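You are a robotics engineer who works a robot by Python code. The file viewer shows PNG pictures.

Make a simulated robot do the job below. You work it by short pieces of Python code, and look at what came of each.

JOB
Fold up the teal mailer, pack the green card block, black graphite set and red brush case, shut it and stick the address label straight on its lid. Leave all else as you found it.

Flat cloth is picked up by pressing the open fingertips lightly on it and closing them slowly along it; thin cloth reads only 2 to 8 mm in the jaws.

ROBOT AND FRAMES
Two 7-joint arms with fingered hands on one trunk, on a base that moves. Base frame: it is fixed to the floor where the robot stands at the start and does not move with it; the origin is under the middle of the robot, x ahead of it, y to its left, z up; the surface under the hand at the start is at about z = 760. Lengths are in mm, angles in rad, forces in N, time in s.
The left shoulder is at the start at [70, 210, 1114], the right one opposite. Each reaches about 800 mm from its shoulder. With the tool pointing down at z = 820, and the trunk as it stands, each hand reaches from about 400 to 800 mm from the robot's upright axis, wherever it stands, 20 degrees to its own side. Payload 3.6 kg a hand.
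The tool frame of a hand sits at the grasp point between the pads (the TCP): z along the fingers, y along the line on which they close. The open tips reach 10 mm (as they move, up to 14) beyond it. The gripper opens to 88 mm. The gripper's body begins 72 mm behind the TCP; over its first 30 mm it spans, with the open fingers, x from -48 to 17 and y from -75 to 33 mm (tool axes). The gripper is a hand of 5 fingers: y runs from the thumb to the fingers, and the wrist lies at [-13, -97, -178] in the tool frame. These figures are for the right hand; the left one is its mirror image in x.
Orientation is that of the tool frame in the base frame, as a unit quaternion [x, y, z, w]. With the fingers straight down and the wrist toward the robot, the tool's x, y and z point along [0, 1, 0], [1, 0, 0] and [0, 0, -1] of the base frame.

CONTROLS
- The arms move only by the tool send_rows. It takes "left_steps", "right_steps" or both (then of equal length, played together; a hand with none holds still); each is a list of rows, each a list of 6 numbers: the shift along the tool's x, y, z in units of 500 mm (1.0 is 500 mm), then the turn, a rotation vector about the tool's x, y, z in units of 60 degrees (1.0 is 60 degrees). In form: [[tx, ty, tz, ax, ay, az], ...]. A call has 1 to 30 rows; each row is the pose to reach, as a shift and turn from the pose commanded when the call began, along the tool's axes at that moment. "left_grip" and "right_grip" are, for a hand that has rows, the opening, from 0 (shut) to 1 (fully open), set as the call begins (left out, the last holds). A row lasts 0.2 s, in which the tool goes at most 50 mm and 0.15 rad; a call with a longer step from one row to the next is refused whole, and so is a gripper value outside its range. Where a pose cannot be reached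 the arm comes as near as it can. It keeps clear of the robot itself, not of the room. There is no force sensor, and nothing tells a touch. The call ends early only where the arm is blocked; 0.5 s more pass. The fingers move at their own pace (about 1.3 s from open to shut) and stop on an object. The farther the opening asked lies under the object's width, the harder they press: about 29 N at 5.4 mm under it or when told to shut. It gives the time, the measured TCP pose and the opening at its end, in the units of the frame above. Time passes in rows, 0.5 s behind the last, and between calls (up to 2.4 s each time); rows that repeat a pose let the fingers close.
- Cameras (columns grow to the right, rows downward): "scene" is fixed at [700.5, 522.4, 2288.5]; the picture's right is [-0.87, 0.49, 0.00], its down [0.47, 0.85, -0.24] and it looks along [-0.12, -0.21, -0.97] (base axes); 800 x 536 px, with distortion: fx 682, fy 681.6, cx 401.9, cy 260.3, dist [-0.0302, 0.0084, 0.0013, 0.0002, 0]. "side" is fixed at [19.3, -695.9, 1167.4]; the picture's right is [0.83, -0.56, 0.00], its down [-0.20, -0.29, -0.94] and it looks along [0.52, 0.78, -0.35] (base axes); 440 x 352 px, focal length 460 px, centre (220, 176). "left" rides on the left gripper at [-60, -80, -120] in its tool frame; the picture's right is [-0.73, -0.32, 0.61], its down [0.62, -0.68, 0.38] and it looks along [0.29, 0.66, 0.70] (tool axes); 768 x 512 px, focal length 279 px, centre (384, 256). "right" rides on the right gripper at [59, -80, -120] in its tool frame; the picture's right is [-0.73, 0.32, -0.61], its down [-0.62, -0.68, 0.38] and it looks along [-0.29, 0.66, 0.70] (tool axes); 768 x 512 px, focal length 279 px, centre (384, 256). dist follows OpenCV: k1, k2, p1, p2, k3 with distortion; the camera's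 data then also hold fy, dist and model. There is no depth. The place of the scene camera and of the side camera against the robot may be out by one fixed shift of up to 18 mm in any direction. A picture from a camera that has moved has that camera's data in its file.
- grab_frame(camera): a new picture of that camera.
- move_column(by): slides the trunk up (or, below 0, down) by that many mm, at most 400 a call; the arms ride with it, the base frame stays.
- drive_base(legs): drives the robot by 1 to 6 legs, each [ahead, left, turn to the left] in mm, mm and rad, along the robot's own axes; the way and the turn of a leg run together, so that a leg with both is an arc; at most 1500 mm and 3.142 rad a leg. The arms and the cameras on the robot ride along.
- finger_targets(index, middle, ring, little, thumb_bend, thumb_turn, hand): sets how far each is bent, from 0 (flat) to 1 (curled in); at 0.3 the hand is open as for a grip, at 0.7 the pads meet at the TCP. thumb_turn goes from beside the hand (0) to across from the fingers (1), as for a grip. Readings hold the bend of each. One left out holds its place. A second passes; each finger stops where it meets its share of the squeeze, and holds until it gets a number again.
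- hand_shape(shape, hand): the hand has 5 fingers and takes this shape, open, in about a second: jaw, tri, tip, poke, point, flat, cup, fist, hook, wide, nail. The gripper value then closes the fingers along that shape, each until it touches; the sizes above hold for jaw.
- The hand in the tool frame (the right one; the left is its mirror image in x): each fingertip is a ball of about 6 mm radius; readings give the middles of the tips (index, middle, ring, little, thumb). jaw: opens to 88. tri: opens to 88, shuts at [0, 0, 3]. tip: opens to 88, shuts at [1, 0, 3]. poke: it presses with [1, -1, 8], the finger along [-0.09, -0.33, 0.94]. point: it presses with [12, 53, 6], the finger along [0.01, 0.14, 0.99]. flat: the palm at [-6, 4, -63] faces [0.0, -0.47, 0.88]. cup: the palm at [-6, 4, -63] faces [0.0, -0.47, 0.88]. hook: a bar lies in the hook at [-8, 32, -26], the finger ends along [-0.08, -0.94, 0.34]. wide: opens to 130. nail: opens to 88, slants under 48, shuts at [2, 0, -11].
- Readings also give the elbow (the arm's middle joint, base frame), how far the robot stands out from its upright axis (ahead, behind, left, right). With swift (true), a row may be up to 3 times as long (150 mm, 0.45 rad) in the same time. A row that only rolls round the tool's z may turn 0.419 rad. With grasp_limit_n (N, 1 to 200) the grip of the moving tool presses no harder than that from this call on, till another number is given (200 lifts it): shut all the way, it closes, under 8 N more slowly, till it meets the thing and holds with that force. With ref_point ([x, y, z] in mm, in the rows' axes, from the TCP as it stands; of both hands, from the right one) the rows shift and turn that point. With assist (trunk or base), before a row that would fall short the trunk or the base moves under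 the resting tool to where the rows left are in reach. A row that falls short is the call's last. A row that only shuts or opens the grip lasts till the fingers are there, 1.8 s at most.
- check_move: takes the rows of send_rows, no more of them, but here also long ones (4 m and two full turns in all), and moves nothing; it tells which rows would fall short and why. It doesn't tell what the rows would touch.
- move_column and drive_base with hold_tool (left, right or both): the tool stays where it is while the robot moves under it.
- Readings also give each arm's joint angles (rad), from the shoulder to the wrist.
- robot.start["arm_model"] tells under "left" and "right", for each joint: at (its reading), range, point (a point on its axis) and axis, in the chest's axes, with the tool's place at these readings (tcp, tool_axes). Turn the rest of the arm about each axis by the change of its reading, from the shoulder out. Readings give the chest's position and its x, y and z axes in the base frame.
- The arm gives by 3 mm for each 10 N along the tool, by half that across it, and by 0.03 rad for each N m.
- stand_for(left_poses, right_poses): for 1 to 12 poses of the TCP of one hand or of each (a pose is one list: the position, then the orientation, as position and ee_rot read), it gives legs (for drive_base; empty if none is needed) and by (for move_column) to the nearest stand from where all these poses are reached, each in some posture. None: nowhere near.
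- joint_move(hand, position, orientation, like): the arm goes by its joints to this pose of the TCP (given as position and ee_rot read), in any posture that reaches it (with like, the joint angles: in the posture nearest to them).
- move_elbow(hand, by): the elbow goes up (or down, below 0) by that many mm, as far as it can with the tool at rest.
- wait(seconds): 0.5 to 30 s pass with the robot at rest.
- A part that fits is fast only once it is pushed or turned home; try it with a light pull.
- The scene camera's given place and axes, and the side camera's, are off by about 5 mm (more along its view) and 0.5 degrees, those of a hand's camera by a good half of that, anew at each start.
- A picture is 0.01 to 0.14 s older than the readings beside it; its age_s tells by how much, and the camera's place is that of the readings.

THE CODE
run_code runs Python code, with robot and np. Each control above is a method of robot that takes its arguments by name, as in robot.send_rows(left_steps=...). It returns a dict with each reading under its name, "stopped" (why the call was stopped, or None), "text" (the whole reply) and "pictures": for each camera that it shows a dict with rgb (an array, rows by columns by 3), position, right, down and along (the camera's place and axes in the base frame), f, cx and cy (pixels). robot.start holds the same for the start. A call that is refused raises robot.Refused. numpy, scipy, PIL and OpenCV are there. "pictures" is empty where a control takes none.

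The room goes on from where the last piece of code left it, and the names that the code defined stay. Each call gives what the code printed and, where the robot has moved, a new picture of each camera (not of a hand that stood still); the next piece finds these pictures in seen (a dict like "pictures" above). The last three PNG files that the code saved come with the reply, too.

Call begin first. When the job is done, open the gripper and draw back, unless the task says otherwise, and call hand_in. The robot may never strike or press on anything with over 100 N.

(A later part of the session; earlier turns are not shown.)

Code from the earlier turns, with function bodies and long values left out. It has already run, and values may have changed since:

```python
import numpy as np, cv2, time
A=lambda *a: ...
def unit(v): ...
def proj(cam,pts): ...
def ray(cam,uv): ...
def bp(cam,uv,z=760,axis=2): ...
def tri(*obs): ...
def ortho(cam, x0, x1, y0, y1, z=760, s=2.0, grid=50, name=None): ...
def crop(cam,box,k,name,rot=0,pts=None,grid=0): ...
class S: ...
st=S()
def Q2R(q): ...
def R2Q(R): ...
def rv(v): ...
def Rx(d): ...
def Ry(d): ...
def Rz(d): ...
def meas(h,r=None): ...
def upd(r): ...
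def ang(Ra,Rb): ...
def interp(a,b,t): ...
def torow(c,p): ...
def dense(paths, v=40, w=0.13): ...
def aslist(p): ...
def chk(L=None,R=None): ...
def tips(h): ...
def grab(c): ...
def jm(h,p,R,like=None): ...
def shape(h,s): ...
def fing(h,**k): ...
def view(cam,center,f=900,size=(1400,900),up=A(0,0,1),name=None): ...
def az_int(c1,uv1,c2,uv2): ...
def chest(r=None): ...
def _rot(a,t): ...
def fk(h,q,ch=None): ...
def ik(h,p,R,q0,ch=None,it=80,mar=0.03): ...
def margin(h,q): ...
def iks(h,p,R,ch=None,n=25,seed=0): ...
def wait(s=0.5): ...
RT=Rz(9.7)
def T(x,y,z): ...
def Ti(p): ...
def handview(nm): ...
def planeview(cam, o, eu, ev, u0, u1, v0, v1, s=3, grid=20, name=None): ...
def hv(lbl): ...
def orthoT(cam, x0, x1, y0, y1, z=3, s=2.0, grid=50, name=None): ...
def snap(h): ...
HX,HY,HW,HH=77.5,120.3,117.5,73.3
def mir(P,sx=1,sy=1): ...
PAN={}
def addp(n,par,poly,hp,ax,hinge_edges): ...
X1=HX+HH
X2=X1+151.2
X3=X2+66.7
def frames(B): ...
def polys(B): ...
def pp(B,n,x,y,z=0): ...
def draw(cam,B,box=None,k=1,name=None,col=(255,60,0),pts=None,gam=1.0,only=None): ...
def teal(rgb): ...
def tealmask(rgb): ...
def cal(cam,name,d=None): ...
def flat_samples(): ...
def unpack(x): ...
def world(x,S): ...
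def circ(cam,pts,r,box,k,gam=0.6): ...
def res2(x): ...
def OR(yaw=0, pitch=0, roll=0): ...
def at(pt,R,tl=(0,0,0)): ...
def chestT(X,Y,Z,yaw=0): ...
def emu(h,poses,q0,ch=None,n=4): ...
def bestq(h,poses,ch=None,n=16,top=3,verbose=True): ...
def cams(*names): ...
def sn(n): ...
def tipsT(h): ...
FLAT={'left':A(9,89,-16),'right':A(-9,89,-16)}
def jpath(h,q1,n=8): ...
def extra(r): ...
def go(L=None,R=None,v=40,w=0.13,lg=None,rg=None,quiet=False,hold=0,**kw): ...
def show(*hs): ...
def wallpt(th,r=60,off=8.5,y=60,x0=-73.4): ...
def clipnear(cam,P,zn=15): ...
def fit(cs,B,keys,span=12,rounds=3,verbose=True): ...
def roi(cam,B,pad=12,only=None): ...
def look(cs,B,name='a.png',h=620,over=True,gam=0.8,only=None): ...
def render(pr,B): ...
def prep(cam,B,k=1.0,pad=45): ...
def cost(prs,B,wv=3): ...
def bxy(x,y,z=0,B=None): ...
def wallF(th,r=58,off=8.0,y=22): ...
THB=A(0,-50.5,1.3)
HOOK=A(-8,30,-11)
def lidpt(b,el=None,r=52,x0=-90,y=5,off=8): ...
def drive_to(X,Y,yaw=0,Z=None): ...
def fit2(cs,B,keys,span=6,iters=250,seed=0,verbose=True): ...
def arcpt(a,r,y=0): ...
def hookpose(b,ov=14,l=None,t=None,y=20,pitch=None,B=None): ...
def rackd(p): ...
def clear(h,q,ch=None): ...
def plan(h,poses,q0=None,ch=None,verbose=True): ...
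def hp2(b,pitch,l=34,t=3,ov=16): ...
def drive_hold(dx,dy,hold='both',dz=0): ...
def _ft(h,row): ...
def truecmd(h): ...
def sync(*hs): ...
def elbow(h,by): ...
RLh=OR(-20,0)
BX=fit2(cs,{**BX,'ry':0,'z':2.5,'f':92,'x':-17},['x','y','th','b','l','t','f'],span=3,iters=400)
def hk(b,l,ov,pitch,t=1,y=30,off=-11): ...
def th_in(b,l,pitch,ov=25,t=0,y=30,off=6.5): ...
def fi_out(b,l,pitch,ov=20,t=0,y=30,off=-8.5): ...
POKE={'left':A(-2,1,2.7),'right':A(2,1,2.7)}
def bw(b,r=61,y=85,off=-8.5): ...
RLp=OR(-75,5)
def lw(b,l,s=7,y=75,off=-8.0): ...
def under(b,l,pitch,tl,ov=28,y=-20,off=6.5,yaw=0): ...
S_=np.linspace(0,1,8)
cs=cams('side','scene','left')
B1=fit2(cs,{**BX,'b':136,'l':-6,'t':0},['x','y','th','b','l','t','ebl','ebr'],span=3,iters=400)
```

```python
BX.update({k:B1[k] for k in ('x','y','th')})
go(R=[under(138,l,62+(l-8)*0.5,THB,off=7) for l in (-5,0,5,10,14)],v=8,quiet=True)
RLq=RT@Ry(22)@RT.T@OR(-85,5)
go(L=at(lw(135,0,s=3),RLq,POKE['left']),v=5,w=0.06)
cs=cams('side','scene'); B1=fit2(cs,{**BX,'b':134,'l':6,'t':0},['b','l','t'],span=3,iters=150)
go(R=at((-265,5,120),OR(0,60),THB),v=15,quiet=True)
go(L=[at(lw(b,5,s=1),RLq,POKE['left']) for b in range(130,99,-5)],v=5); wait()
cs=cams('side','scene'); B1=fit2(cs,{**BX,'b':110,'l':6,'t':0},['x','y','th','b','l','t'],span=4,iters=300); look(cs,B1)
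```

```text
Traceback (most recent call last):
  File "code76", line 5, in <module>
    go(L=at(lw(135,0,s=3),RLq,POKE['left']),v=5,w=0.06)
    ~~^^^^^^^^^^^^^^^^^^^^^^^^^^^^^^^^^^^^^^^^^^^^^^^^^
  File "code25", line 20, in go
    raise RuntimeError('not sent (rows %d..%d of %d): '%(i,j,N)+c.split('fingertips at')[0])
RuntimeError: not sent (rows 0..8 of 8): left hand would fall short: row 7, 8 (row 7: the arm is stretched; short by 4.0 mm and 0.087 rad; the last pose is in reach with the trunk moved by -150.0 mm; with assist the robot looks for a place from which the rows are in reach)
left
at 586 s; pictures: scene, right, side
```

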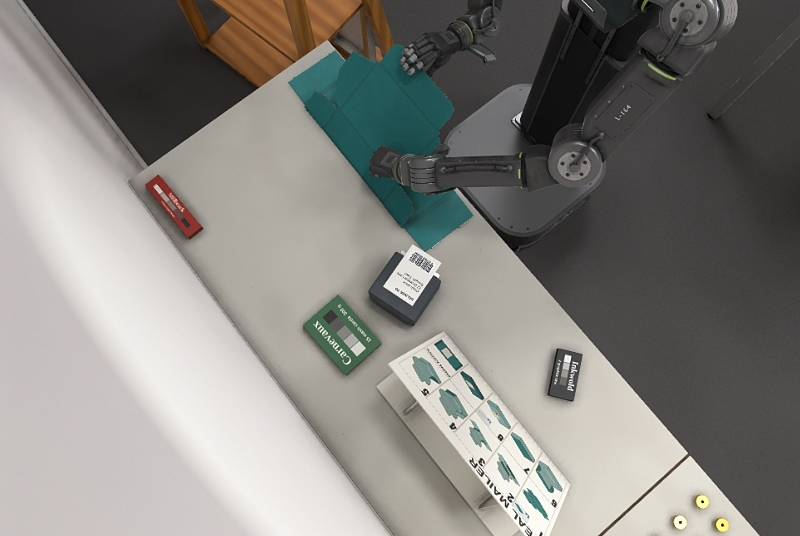

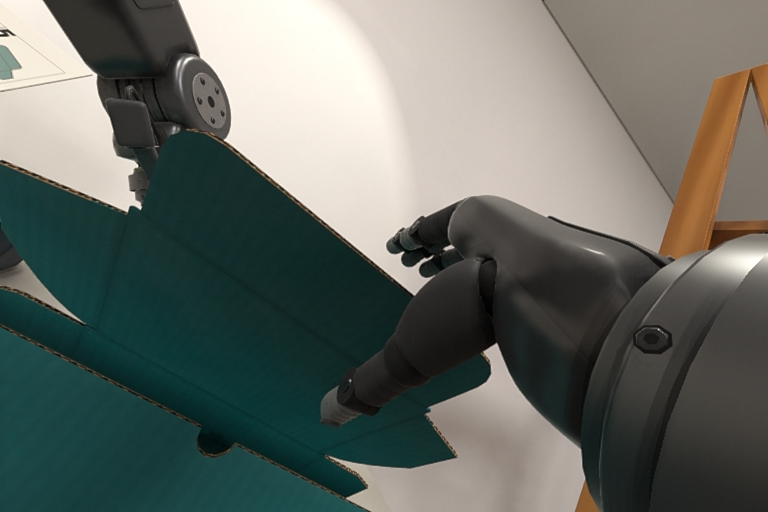

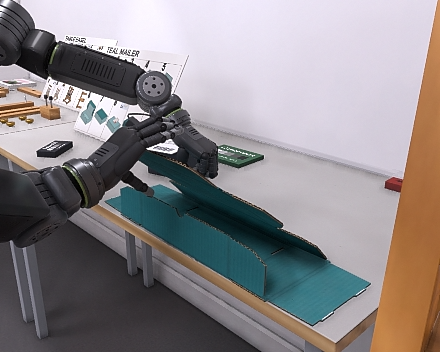

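```python
cs=cams('side','scene'); B1=fit2(cs,{**BX,'b':136,'l':4,'t':0},['b','l','t'],span=3,iters=150)
go(R=at((-265,5,120),OR(0,60),THB),v=15,quiet=True)
RLq=RT@Ry(8)@RT.T@OR(-85,28)
pth=[at(lw(136,3,s=4,y=82),RLq,POKE['left'])]+[at(lw(b,4,s=1,y=85),RLq,POKE['left']) for b in range(130,104,-5)]
print(chk(L=pth).split('fingertips')[0])
go(L=pth[:1],v=5,w=0.06)
go(L=pth[1:],v=5); wait()
cs=cams('side','scene'); B1=fit2(cs,{**BX,'b':110,'l':6,'t':0},['x','y','th','b','l','t'],span=4,iters=300); look(cs,B1)
```

```text
{'b': 134.2, 'l': 6.3, 't': -1.0} 3505
left hand would fall short: row 2, 3, 4, 5, 6, 7 (row 2: the arm is stretched; short by 10.0 mm and 0.0 rad; the last pose is in reach with the trunk moved by -150.0 mm; with assist the robot looks for a place from which the rows are in reach)
left 
left T [ -2.8 101.3  64.2] err [-1.1 -1.3  0.5] rot [ 0.   0.1 -0.1] w 0.1 q [ 0.73 -0.08 -0.73  0.23  1.9  -1.06 -1.93] elb [-203.  321.  370.]
Traceback (most recent call last):
  File "code77", line 8, in <module>
    go(L=pth[1:],v=5); wait()
    ~~^^^^^^^^^^^^^^^
  File "code25", line 20, in go
    raise RuntimeError('not sent (rows %d..%d of %d): '%(i,j,N)+c.split('fingertips at')[0])
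RuntimeError: not sent (rows 0..12 of 12): left hand would fall short: row 1, 2, 3, 4, 5, 6, 7, 8, 9, 10, 11, 12 (row 1: the arm is stretched; short by 4.0 mm and 0.0 rad; the last pose is in reach with the trunk moved by -150.0 mm; with assist the robot looks for a place from which the rows are in reach)
left
at 594 s; pictures: scene, right, left, side
```

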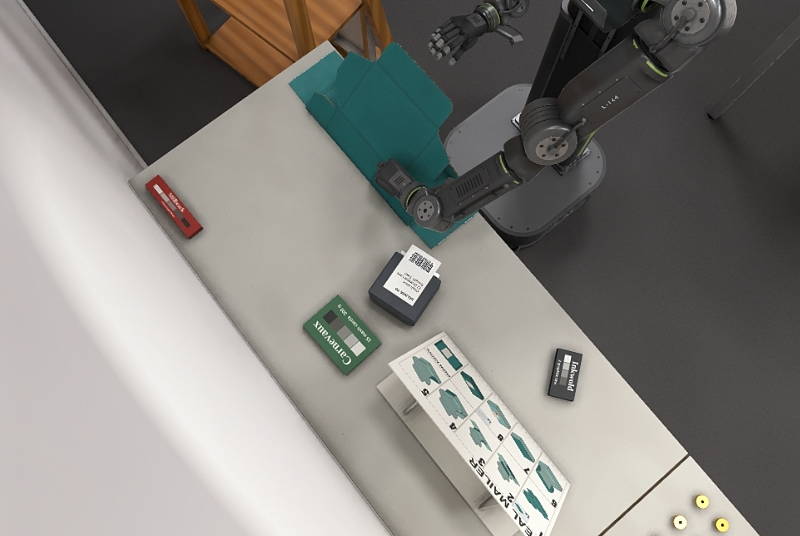

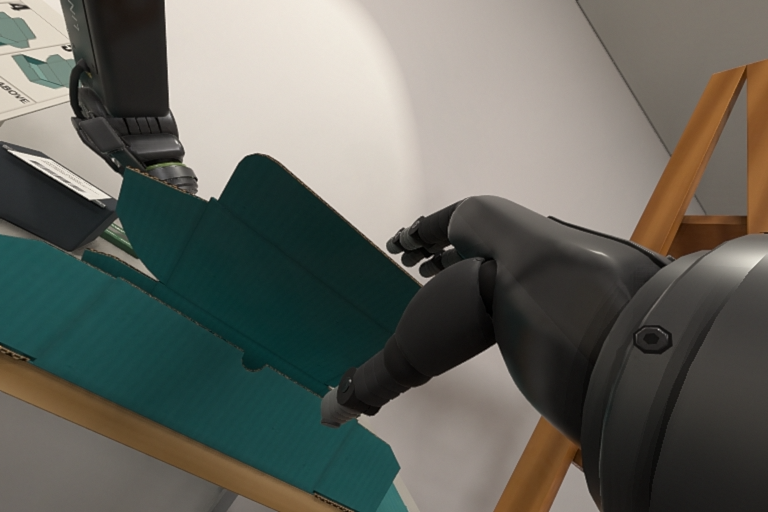

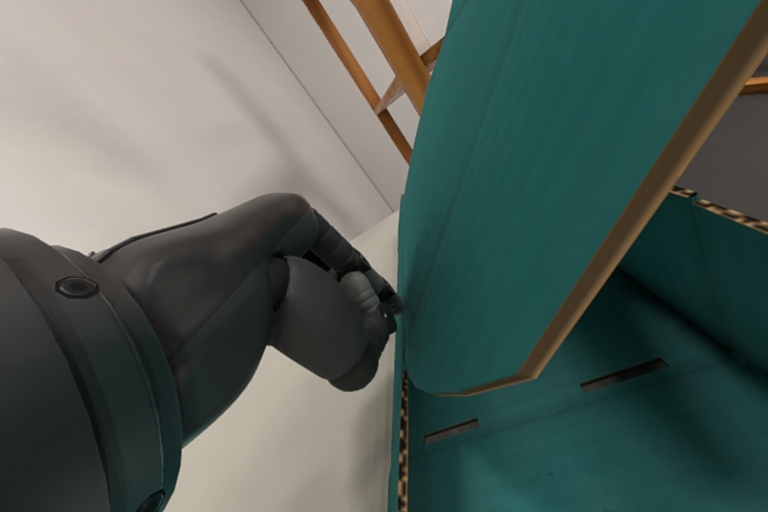

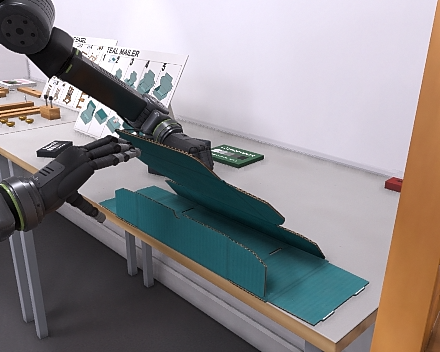

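```python
go(R=at((-260,-20,80),OR(0,55),THB),v=15,quiet=True)
drive_hold(0,0,dz=-70); sync()
go(L=pth[1:],v=5); wait()
cs=cams('side','scene'); B1=fit2(cs,{**BX,'b':110,'l':6,'t':0},['x','y','th','b','l','t'],span=4,iters=300)
p,R=st.cmd['left']
go(L=[(p+RT@A(12,15,5),R),(p+RT@A(15,110,45),R),at((-60,300,190),OR(-50,15))],v=15); wait(1)
cs=cams('side','scene'); B1=fit2(cs,B1,['x','y','th','b','l','t','f'],span=4,iters=300); look(cs,B1)
```

```text
[]
chest [-492.  158.  514.] rack 253
left T [ -0.9 101.5  64.5] err [ 0.7 -1.2  0.8] rot [ 0.   0.1 -0.2] w 0.1 q [ 0.64  0.2  -0.93  0.95  1.85 -0.92 -1.44] elb [-228.  406.  280.]
right T [-230.9  -20.2  122.9] err [ 1.2 -0.2  0.8] rot [-0.3  0.1 -0.1] w 82.1 q [-0.77  0.62 -0.61  2.01 -2.06 -0.99  2.21] elb [-588. -217.  311.]
left T [ 37.2 102.8  78.1] err [-0.  -1.8 -0.4] rot [ 0.   0.1 -0.2] w 0.1 q [ 0.75  0.11 -0.88  0.71  1.88 -1.01 -1.52] elb [-197.  378.  300.]
{'x': -39.1, 'y': 25.1, 'th': -0.2, 'b': 112.0, 'l': 9.1, 't': -1.9} 4948
left T [-60.1 299.9 191.5] err [-0.1 -0.1  1.5] rot [-0.1 -0.   0.2] w 0.1 q [ 0.38  1.06 -0.81  2.16  0.93 -0.64  0.05] elb [-342.  624.  362.]
{'x': -42.2, 'y': 20.6, 'th': 0.8, 'b': 112.6, 'l': 7.1, 't': 1.3, 'f': 89.2} 2770
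at 613 s; pictures: scene, right, left, side, a.png
```

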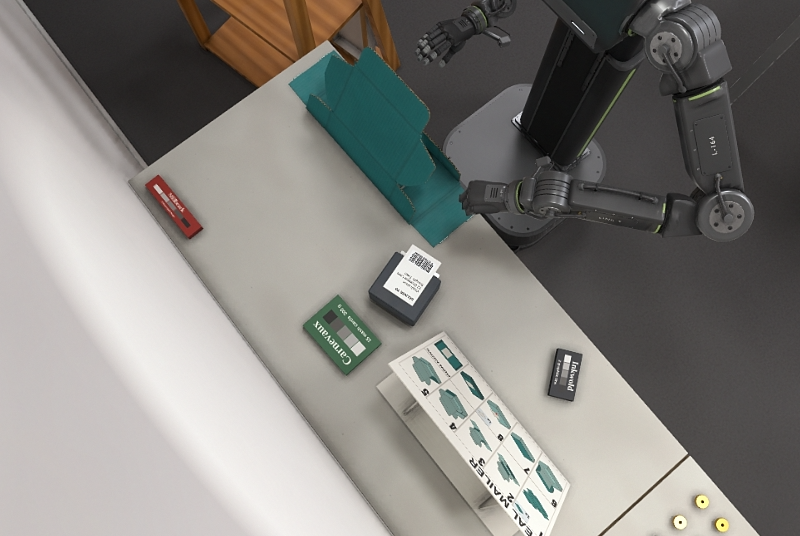

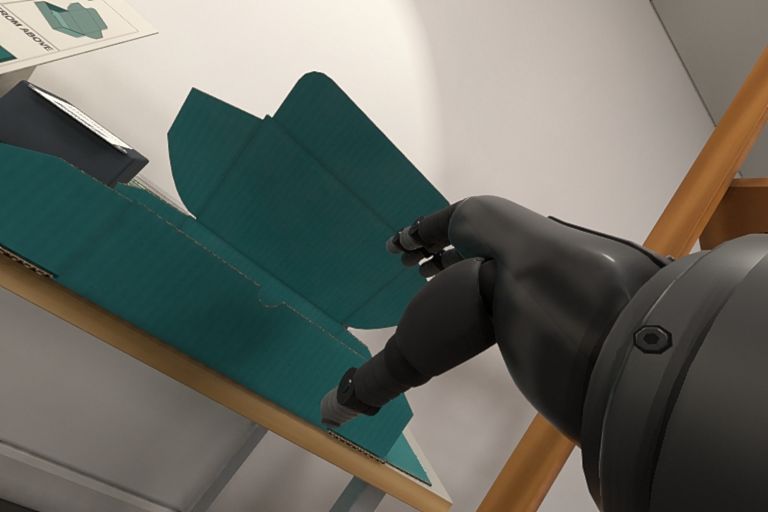

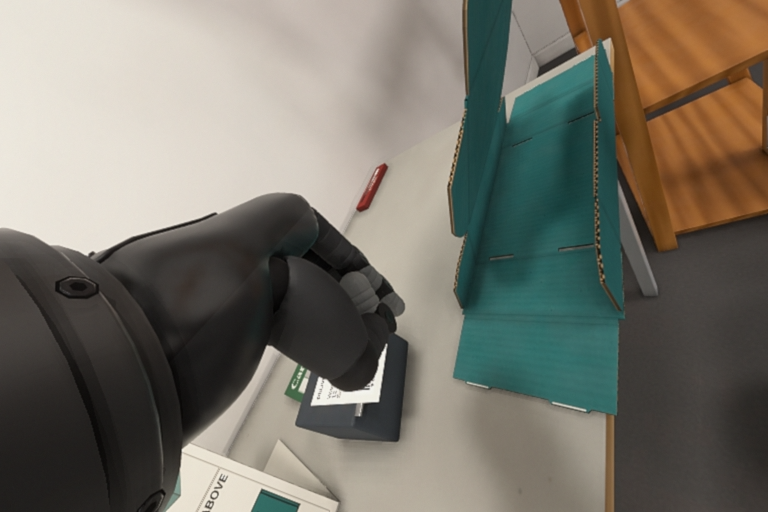

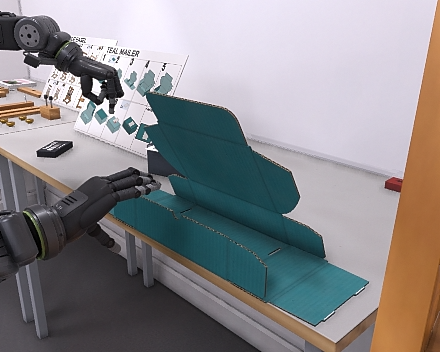

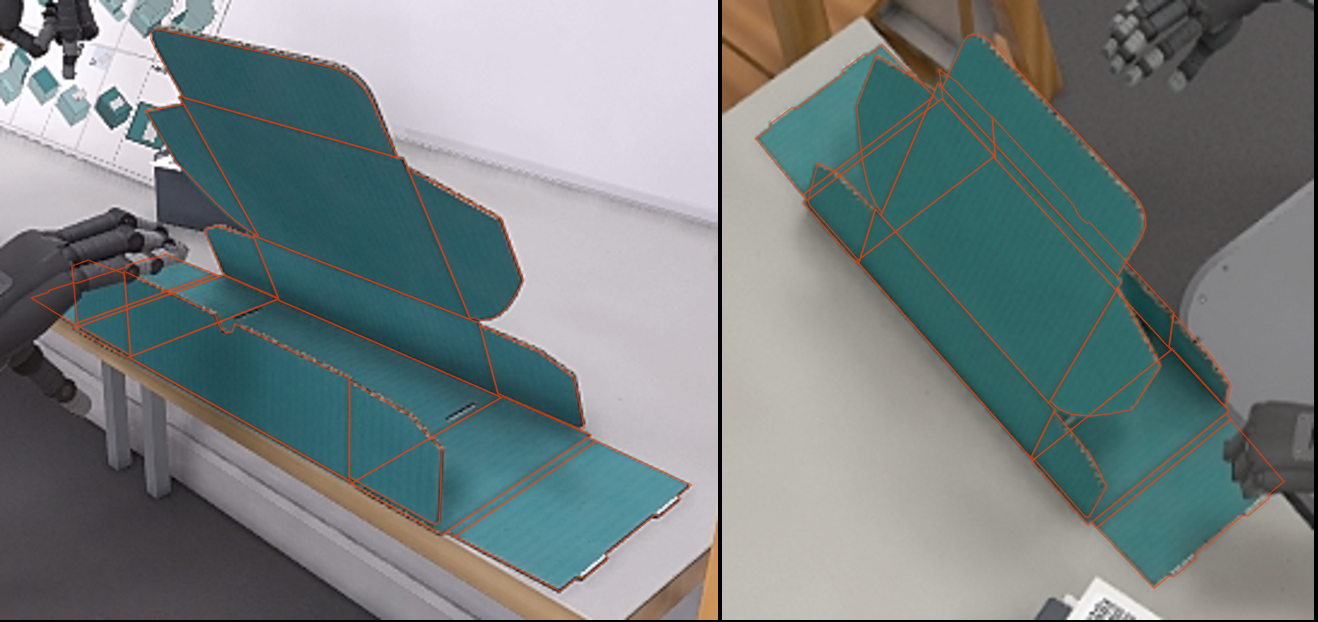

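```python
BX.update({k:B1[k] for k in ('x','y','th','b','l','f')}); BX['t']=0
shape('left','jaw')
go(L=[at(bxy(-2,236,120),RLh),at(bxy(-2,236,30),RLh)],lg=1.0,v=25,quiet=True)
go(L=at(bxy(-2,236,6),RLh),v=6)
upd(robot.move_column(by=50,hold_tool='both')); sync(); go(L=at(bxy(-2,236,6),RLh),v=4,quiet=True)
pre=[at((-200,20,180),OR(0,48),THB),th_in(112,7,42,off=25,y=0)]
go(R=pre,v=25,quiet=True)
go(R=[th_in(b,6-(112-b)*0.12,42-(112-b)*0.5,y=0) for b in (112,108,104,100,96,92,88,85)],v=10); wait()
cs=cams('side','scene'); B1=fit2(cs,{**BX,'b':86,'l':3},['b','l','t'],span=3,iters=150)
go(R=[th_in(b,4,30+(b-90)*0.5,y=0,ov=20) for b in (90,95,100,104)],v=10); wait(1)
cs=cams('side','scene','left'); B1=fit2(cs,{**BX,'b':91,'l':4},['x','y','th','b','l','t','f'],span=3,iters=300); look(cs,B1)
```

```text
left T [-47.7 255.5  10.8] err [-0.4 -1.   4.8] rot [-0.2 -1.  -0.3] w 78.5 q [ 0.23  0.53 -0.88  1.7   0.14 -0.88  0.63] elb [-341.  503.  248.]
right T [ 85.   20.3 292.4] err [-1.4 -2.  -1.4] rot [-0.1 -0.1 -0.1] w 86.5 q [ 0.34  0.36 -0.51  1.97 -0.14 -1.1   0.66] elb [-308. -149.  295.]
{'b': 83.7, 'l': 5.0, 't': -2.5} 3963
right T [-10.   20.1 291.9] err [ 0.3 -0.9  0.6] rot [0.1 0.1 0. ] w 86.5 q [-0.02  0.44 -0.51  2.28 -0.45 -1.    0.79] elb [-404. -170.  276.]
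{'x': -41.4, 'y': 20.4, 'th': 0.5, 'b': 97.7, 'l': 4.2, 't': -3.1, 'f': 90.2} 4326
at 637 s; pictures: scene, right, left, side, a.png
```

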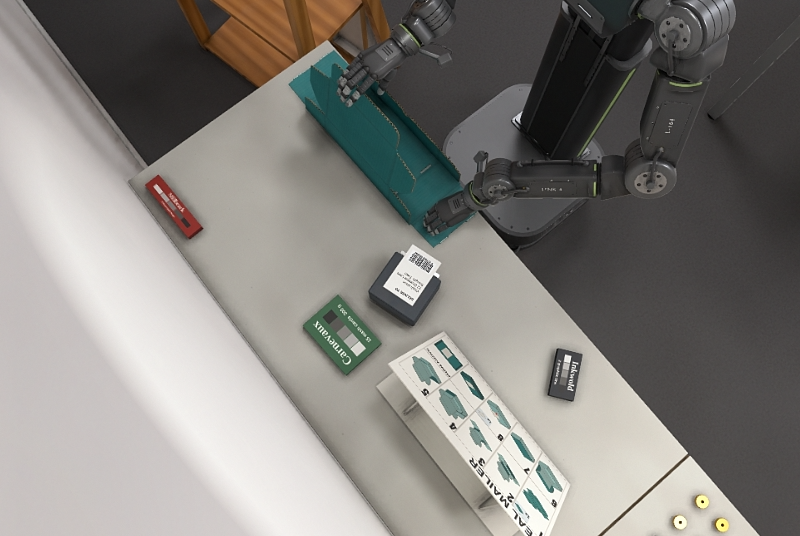

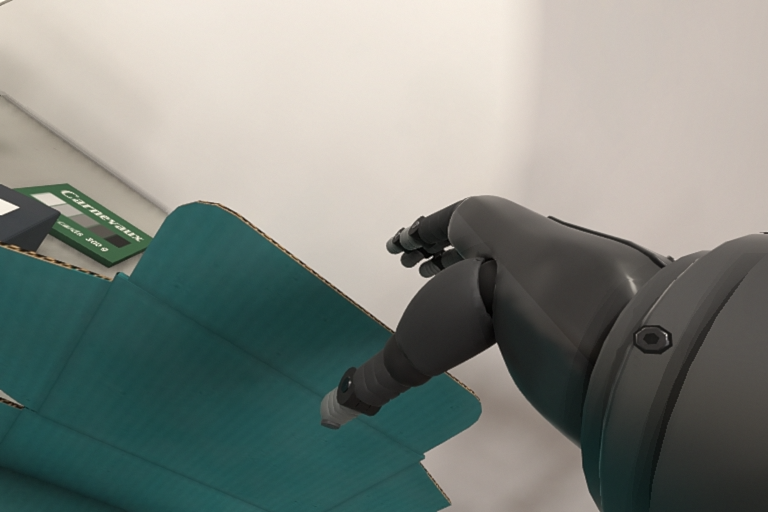

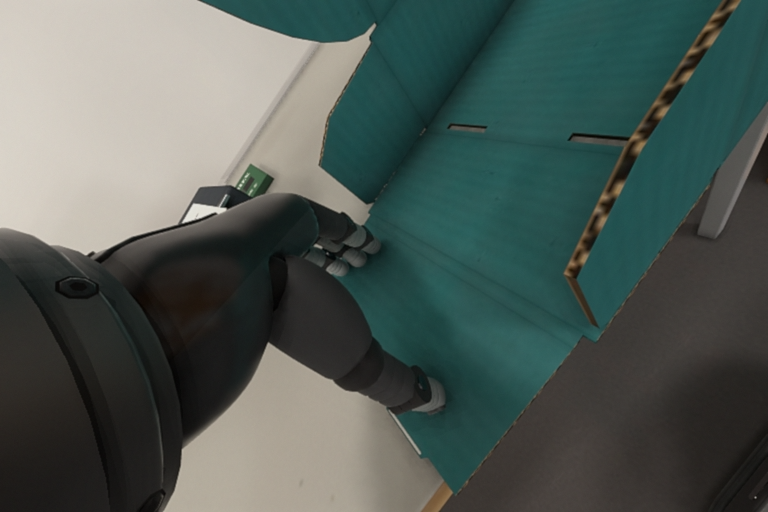

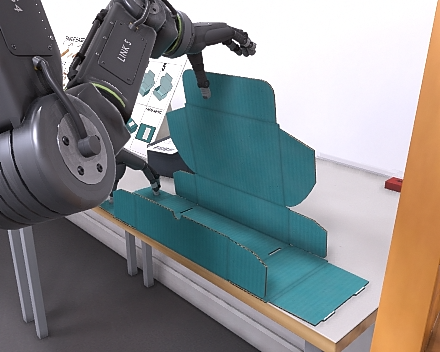

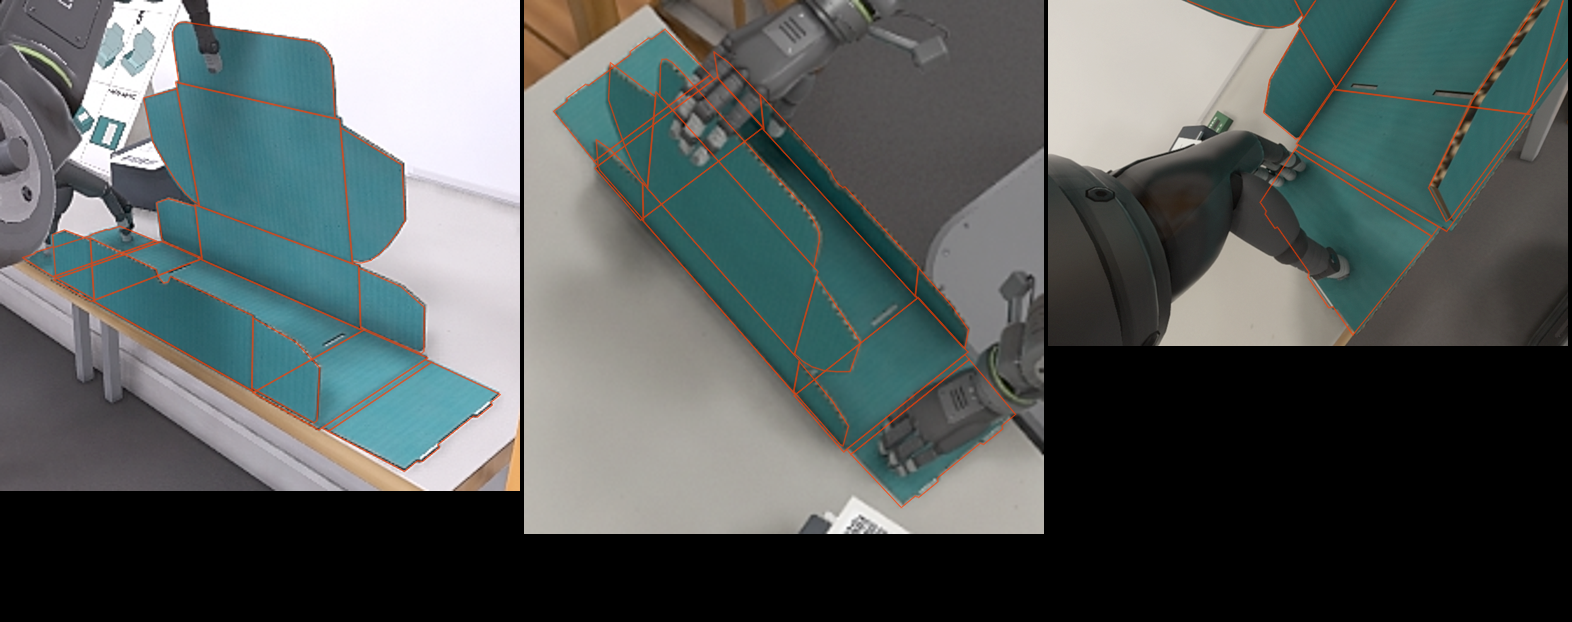

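```python
import inspect
BX=dict(B1)
cs=cams('side','scene','left','right')
look(cs,BX)
show('left','right')
print(Ti(st.last['chest position']), st.last['left_joint angles'], st.last['right_joint angles'])
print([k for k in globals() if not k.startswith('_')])
```

```text
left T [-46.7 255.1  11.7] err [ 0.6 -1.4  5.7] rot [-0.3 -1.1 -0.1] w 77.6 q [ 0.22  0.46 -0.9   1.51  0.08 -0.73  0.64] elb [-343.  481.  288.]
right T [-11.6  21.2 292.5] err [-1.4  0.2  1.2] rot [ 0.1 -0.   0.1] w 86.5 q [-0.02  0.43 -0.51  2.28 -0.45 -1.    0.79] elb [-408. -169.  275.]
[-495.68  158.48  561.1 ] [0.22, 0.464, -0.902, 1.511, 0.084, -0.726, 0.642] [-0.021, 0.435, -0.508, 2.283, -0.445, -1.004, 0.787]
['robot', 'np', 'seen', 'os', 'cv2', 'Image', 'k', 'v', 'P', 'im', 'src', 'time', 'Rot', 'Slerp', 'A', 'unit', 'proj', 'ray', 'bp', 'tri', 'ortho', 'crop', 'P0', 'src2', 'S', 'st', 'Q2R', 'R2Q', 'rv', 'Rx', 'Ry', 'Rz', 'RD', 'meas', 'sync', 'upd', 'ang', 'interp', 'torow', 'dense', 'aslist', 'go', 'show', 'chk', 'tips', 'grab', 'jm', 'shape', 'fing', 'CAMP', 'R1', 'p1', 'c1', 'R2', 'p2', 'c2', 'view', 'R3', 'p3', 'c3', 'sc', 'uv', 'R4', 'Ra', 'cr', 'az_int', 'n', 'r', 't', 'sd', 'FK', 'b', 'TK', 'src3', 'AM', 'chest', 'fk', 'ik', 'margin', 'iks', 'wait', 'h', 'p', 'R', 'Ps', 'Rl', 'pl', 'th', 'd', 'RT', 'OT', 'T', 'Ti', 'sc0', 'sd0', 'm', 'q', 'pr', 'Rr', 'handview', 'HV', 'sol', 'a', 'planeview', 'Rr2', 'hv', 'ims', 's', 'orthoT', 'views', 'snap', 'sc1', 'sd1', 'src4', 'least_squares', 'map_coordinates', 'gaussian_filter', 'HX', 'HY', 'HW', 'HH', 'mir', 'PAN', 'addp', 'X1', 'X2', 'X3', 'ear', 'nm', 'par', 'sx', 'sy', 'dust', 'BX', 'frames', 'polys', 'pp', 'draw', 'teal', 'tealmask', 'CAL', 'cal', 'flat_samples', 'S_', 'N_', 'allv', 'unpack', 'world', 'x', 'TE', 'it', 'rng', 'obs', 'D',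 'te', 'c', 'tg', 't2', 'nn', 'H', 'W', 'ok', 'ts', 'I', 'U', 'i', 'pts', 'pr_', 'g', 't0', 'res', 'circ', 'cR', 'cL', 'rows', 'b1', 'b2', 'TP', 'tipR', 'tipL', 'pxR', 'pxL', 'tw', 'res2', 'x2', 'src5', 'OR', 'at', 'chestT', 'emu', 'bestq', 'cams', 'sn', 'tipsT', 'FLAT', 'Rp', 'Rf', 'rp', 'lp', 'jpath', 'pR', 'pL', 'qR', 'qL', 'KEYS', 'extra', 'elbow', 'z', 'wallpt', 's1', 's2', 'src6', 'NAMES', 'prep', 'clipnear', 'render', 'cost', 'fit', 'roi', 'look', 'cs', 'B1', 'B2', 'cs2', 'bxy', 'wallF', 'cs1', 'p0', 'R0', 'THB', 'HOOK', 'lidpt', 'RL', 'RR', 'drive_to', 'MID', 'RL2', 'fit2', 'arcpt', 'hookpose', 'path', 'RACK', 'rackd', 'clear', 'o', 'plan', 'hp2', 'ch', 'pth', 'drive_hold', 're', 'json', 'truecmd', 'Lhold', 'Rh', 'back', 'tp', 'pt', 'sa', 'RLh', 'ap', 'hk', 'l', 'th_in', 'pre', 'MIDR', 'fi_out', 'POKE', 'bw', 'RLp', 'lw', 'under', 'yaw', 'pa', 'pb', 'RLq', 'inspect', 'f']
at 640 s; pictures: a.png
```

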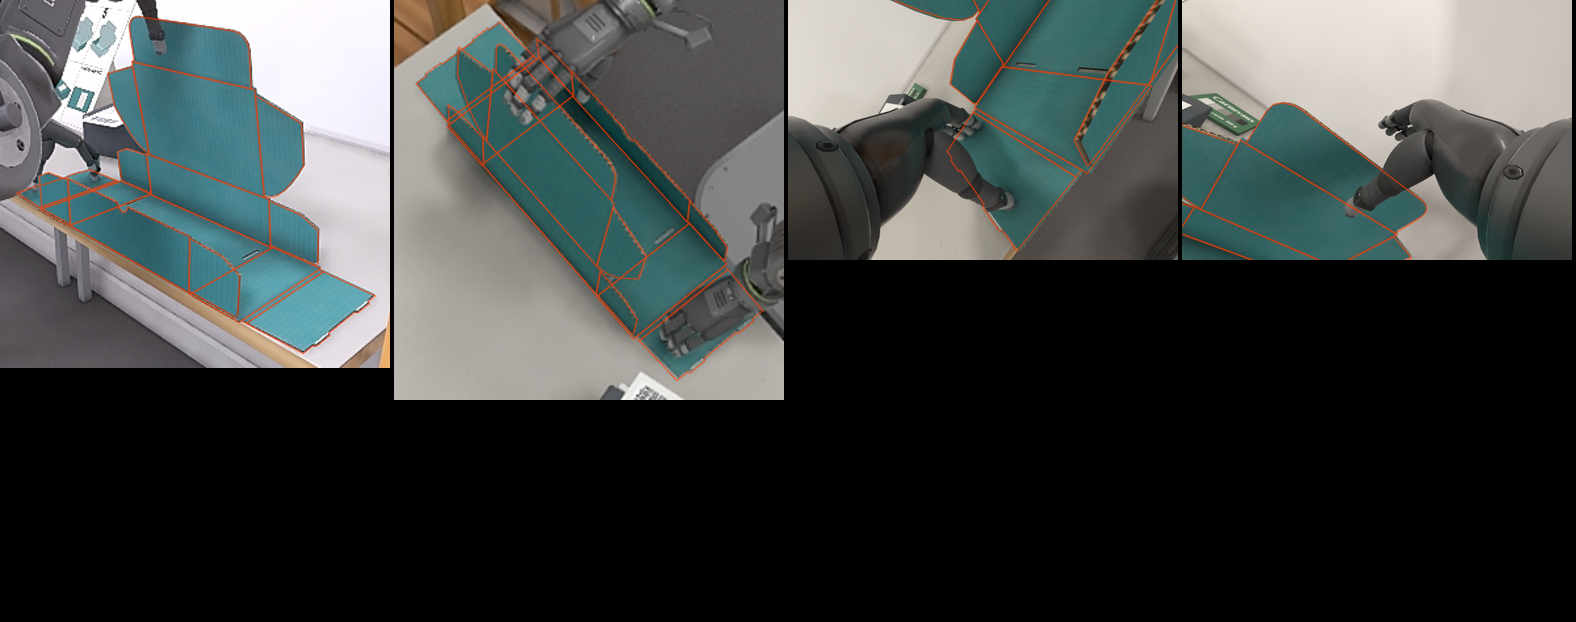

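```python
for b_,l_,p_ in [(105,4,37),(98,4,37),(90,2,42),(84,0,47),(78,-2,50)]:
    ps=th_in(b_,l_,p_,y=0,t=-2); print(b_,Ti(ps[0]), Ti(ps[0]+ps[1]@THB))
print(tipsT('right'))
print(THB, X1,X2,X3,HX,HY,HW,HH)
print(Ti(pp(BX,'t',X3,0,0)))
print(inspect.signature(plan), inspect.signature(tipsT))
```

```text
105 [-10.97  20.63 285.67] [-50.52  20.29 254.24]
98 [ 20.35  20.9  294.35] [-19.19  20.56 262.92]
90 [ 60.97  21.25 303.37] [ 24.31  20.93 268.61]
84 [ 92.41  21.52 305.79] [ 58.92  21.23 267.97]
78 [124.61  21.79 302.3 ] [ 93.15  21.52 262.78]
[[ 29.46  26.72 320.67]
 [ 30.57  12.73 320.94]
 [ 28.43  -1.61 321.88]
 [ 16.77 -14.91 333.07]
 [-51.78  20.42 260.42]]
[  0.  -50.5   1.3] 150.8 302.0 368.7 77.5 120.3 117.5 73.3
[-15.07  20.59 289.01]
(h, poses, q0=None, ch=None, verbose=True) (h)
at 640 s; pictures: none, as the robot has not moved
```

```python
path=[th_in(b_,l_,p_,y=0,t=-3) for b_,l_,p_ in [(99,4,37),(94,3,40),(89,2,44),(84,1,48),(80,0,52),(77,0,54)]]
print(plan('right',path))
print(chk(R=path))
```

```text
right err 0.0/0.0 margins [1.22 0.64 2.06 0.32 2.11 0.42 2.01] rack 180 end q [ 0.21  0.24 -0.42  1.78 -0.75 -0.53  0.99] elb [-340. -114.  272.]
([(np.float64(0.007899508371039386), np.float64(0.0022920757038186364), np.float64(0.3207221090620922), array([-383.73, -163.49,  276.82]), array([ 0.07,  0.41, -0.51,  2.19, -0.4 , -0.99,  0.77])), (np.float64(0.005136669144184168), np.float64(0.0018106591788195686), np.float64(0.39411499746098677), array([-369.3 , -157.65,  277.32]), array([ 0.12,  0.39, -0.5 ,  2.12, -0.42, -0.93,  0.79])), (np.float64(0.00862065495604957), np.float64(0.0037457120211570444), np.float64(0.47973343469263163), array([-358.93, -149.54,  276.85]), array([ 0.16,  0.36, -0.49,  2.03, -0.48, -0.83,  0.83])), (np.float64(0.015257298066126674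), np.float64(0.006661378877107368), np.float64(0.5788234740089417), array([-349.48, -138.46,  275.83]), array([ 0.19,  0.32, -0.48,  1.93, -0.56, -0.72,  0.88])), (np.float64(0.0006811785220151103), np.float64(0.00021128081687249483), np.float64(0.6731046805580718), array([-344.54, -124.17,  273.37]), array([ 0.2 ,  0.27, -0.45,  1.84, -0.68, -0.6 ,  0.95])), (np.float64(0.00993155914691431), np.float64(0.005711467833830806), np.float64(0.6379170025998923), array([-340.16, -113.83,  272.35]), array([ 0.21,  0.24, -0.42,  1.78, -0.75, -0.53,  0.99]))], np.float64(0.015257298066126674), array([1.22, 0.64, 2.06, 0.32, 2.11, 0.42, 2.01]), np.float64(179.52926823522762))
every row is in reach
right fingertips at the last pose, as now bent (base frame): [[625.0, -37.0, 1104.0], [628.0, -51.0, 1103.0], [628.0, -65.0, 1105.0], [616.0, -80.0, 1112.0], [567.0, -52.0, 1023.0]]
at 642 s; pictures: scene, side
```

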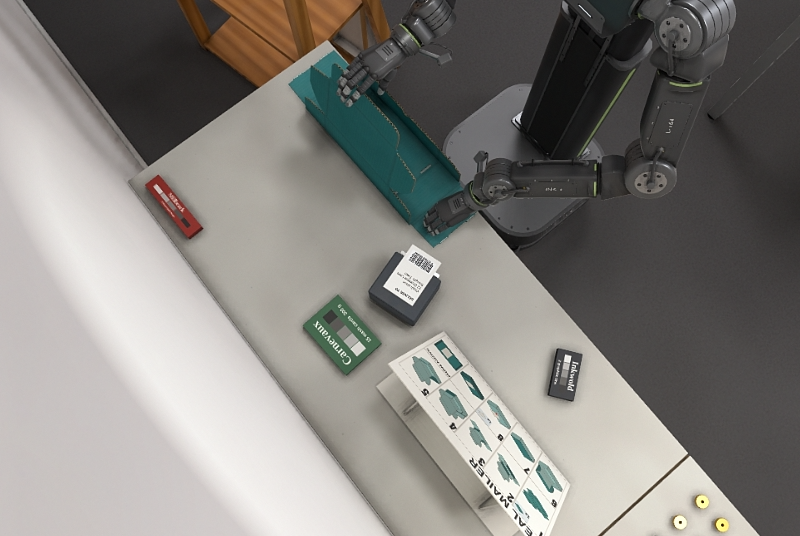

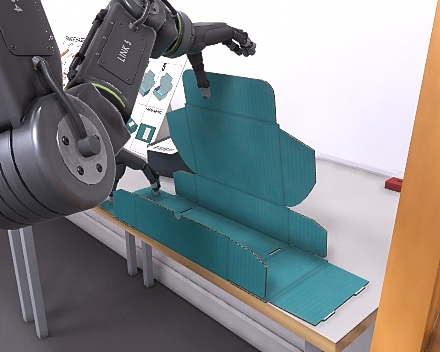

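```python
go(R=path,v=20)
cs=cams('side','scene','left','right'); B2=fit2(cs,{**BX,'b':79,'l':-1},['x','y','th','b','l','t'],span=3,iters=250)
go(R=path[::-1][1:]+[th_in(105,4,37,y=0)],v=25)
cs=cams('side','scene','left','right'); B1=fit2(cs,{**B2,'b':B2['b']+13,'l':B2['l']+4},['x','y','th','b','l','t'],span=3,iters=250); look(cs,B1)
```

```text
right T [120.   22.4 304.7] err [-0.5  0.6 -0. ] rot [-0.2 -0.   0.2] w 86.5 q [ 0.2   0.24 -0.42  1.8  -0.74 -0.54  0.97] elb [-340. -113.  269.]
{'x': -41.4, 'y': 19.9, 'th': 0.8, 'b': 78.0, 'l': -1.8, 't': 0.2} 5728
right T [-12.9  22.  285.3] err [-0.6  1.4  0.3] rot [-0.   0.1  0.1] w 80.4 q [-0.04  0.43 -0.51  2.28 -0.46 -0.99  0.79] elb [-411. -167.  275.]
{'x': -41.0, 'y': 20.5, 'th': 0.8, 'b': 90.1, 'l': 2.0, 't': -1.9} 5062
at 651 s; pictures: scene, right, side, a.png
```

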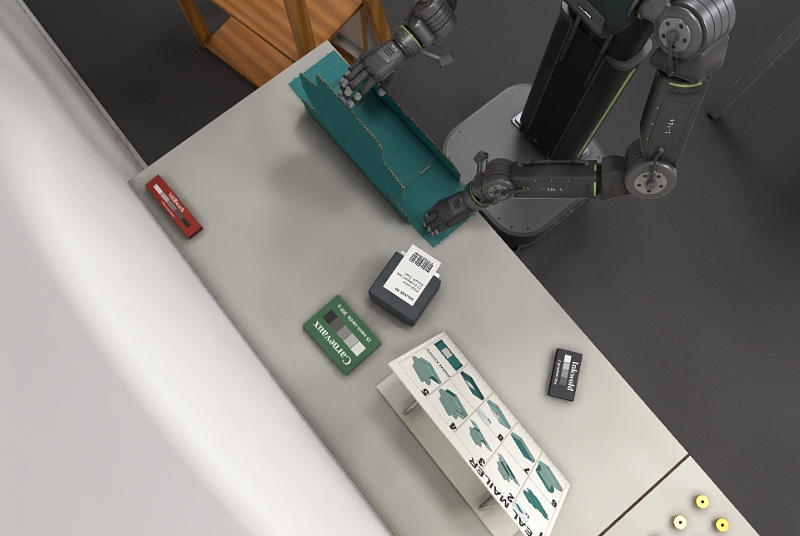

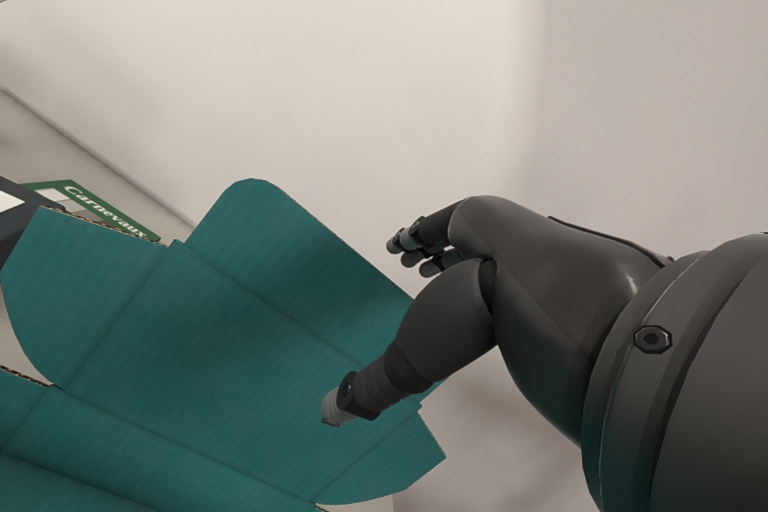

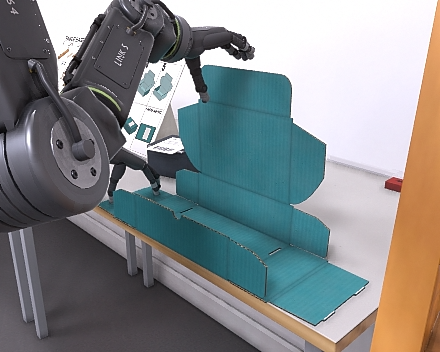

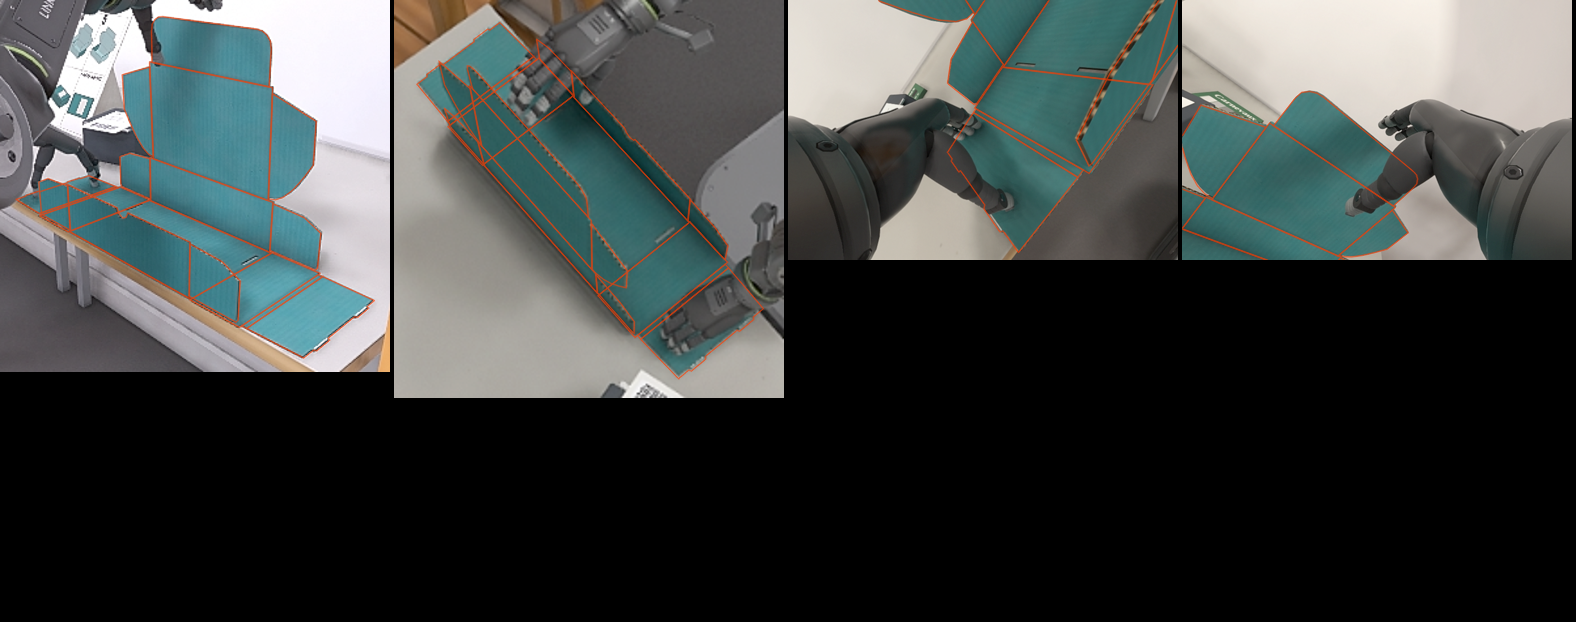

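```python
BX=dict(B1)
print(FLAT, POKE, HOOK)
for k_,v_ in PAN.items(): print(k_, v_)
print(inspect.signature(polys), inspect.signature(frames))
P_=polys(BX); print(type(P_)); 
print({k_:np.round(Ti(np.array(v_)) if False else np.array([Ti(p) for p in v_])).tolist() for k_,v_ in P_.items() if k_ in('dr','ebr','efr')})
go(R=[at((-30,20,340),OR(0,30))],v=30)
```

```text
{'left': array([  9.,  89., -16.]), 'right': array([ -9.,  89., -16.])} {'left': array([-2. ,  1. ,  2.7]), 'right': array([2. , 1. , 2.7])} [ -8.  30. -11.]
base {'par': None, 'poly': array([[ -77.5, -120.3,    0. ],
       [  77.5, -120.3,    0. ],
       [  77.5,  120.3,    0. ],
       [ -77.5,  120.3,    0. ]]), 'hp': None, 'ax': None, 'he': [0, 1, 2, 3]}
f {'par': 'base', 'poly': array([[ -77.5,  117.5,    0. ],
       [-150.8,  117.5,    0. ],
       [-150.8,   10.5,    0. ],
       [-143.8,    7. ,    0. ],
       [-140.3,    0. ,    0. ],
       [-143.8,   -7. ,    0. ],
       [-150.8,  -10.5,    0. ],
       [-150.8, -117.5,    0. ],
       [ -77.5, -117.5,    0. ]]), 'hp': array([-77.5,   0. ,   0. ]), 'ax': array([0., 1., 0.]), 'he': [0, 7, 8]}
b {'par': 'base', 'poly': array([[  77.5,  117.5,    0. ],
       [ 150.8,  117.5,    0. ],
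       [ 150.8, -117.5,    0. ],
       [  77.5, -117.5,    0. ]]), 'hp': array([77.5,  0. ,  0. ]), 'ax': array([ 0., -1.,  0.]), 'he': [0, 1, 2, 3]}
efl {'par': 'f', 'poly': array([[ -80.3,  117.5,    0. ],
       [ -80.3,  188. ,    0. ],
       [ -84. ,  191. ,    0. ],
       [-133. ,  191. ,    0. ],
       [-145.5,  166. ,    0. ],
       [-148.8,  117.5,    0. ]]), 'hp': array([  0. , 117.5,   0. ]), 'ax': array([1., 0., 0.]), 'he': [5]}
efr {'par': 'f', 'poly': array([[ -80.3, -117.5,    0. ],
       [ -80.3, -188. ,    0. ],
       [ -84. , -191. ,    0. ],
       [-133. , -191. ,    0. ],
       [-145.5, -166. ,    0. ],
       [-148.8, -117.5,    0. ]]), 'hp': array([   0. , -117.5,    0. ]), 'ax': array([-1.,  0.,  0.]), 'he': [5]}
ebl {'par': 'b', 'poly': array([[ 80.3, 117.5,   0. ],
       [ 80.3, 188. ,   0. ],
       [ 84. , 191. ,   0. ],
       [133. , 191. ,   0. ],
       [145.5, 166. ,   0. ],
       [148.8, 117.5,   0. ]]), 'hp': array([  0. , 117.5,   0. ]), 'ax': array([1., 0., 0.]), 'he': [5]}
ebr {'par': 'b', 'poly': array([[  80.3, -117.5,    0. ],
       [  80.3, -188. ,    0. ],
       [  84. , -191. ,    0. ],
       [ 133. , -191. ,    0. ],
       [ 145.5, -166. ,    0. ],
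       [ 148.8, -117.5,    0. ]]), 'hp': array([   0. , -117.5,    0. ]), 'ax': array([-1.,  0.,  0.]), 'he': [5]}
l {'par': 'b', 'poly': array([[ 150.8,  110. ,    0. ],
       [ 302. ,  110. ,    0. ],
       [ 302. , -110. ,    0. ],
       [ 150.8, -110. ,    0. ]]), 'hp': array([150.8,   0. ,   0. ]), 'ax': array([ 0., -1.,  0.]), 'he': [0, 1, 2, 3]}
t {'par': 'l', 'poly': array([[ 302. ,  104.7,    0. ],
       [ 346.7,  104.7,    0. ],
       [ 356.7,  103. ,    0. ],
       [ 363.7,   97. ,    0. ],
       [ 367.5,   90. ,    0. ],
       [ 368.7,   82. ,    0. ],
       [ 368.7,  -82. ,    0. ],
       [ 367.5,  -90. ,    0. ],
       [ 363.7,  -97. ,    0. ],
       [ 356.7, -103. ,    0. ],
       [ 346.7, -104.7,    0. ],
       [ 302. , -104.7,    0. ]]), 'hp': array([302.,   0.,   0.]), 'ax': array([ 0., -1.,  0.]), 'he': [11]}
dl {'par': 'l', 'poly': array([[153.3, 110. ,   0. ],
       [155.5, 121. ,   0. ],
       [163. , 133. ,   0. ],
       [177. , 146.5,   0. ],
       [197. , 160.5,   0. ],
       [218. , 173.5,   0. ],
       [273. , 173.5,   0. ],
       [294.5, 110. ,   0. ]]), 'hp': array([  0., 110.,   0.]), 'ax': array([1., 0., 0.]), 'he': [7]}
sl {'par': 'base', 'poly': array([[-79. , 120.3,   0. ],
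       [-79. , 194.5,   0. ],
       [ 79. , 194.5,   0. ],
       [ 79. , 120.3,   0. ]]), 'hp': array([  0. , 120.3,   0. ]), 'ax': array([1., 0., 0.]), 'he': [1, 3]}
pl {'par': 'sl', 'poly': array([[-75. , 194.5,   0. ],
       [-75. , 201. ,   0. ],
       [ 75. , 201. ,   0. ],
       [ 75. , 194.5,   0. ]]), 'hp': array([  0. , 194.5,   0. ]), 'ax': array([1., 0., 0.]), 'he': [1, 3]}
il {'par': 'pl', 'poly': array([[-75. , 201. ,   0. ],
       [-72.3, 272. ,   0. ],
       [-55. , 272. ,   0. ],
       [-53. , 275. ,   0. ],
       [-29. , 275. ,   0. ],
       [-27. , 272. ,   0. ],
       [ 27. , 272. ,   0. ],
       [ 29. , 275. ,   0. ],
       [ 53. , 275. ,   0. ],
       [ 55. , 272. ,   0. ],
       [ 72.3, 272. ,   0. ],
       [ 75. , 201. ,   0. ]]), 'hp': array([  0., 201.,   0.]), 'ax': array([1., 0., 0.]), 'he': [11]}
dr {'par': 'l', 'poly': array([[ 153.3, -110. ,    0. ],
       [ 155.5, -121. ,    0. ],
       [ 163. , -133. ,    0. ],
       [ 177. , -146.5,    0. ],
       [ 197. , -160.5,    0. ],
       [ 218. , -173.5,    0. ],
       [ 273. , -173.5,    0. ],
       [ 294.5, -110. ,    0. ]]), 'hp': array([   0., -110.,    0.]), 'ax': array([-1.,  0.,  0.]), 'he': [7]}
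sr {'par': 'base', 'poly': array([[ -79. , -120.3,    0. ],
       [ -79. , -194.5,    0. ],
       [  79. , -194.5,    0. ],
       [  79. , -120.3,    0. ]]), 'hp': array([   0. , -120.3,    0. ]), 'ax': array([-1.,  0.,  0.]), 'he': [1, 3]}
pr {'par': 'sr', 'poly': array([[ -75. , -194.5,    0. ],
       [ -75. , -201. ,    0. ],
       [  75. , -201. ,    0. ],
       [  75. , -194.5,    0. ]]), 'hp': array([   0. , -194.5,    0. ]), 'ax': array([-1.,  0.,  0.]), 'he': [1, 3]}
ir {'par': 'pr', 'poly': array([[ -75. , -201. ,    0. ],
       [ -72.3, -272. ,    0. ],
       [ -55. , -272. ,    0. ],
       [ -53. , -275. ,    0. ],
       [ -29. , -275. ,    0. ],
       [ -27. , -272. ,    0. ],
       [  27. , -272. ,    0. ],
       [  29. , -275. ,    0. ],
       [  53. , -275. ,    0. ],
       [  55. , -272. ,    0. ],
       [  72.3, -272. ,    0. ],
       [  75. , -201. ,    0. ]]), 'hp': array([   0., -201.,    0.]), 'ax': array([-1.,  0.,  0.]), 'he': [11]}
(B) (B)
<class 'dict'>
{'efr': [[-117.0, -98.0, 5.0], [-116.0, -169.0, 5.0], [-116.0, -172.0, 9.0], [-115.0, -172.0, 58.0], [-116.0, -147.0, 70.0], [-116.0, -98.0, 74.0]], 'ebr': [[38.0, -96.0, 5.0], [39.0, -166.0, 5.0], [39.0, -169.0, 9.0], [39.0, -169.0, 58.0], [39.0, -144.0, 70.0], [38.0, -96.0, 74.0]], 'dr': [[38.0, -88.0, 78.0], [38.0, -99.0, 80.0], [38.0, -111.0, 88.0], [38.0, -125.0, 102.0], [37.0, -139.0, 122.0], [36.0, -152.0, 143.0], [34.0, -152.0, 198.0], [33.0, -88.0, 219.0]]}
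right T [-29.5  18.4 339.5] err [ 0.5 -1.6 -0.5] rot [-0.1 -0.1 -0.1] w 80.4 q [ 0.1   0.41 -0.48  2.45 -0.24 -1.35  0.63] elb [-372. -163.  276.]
at 654 s; pictures: scene, right, side
```

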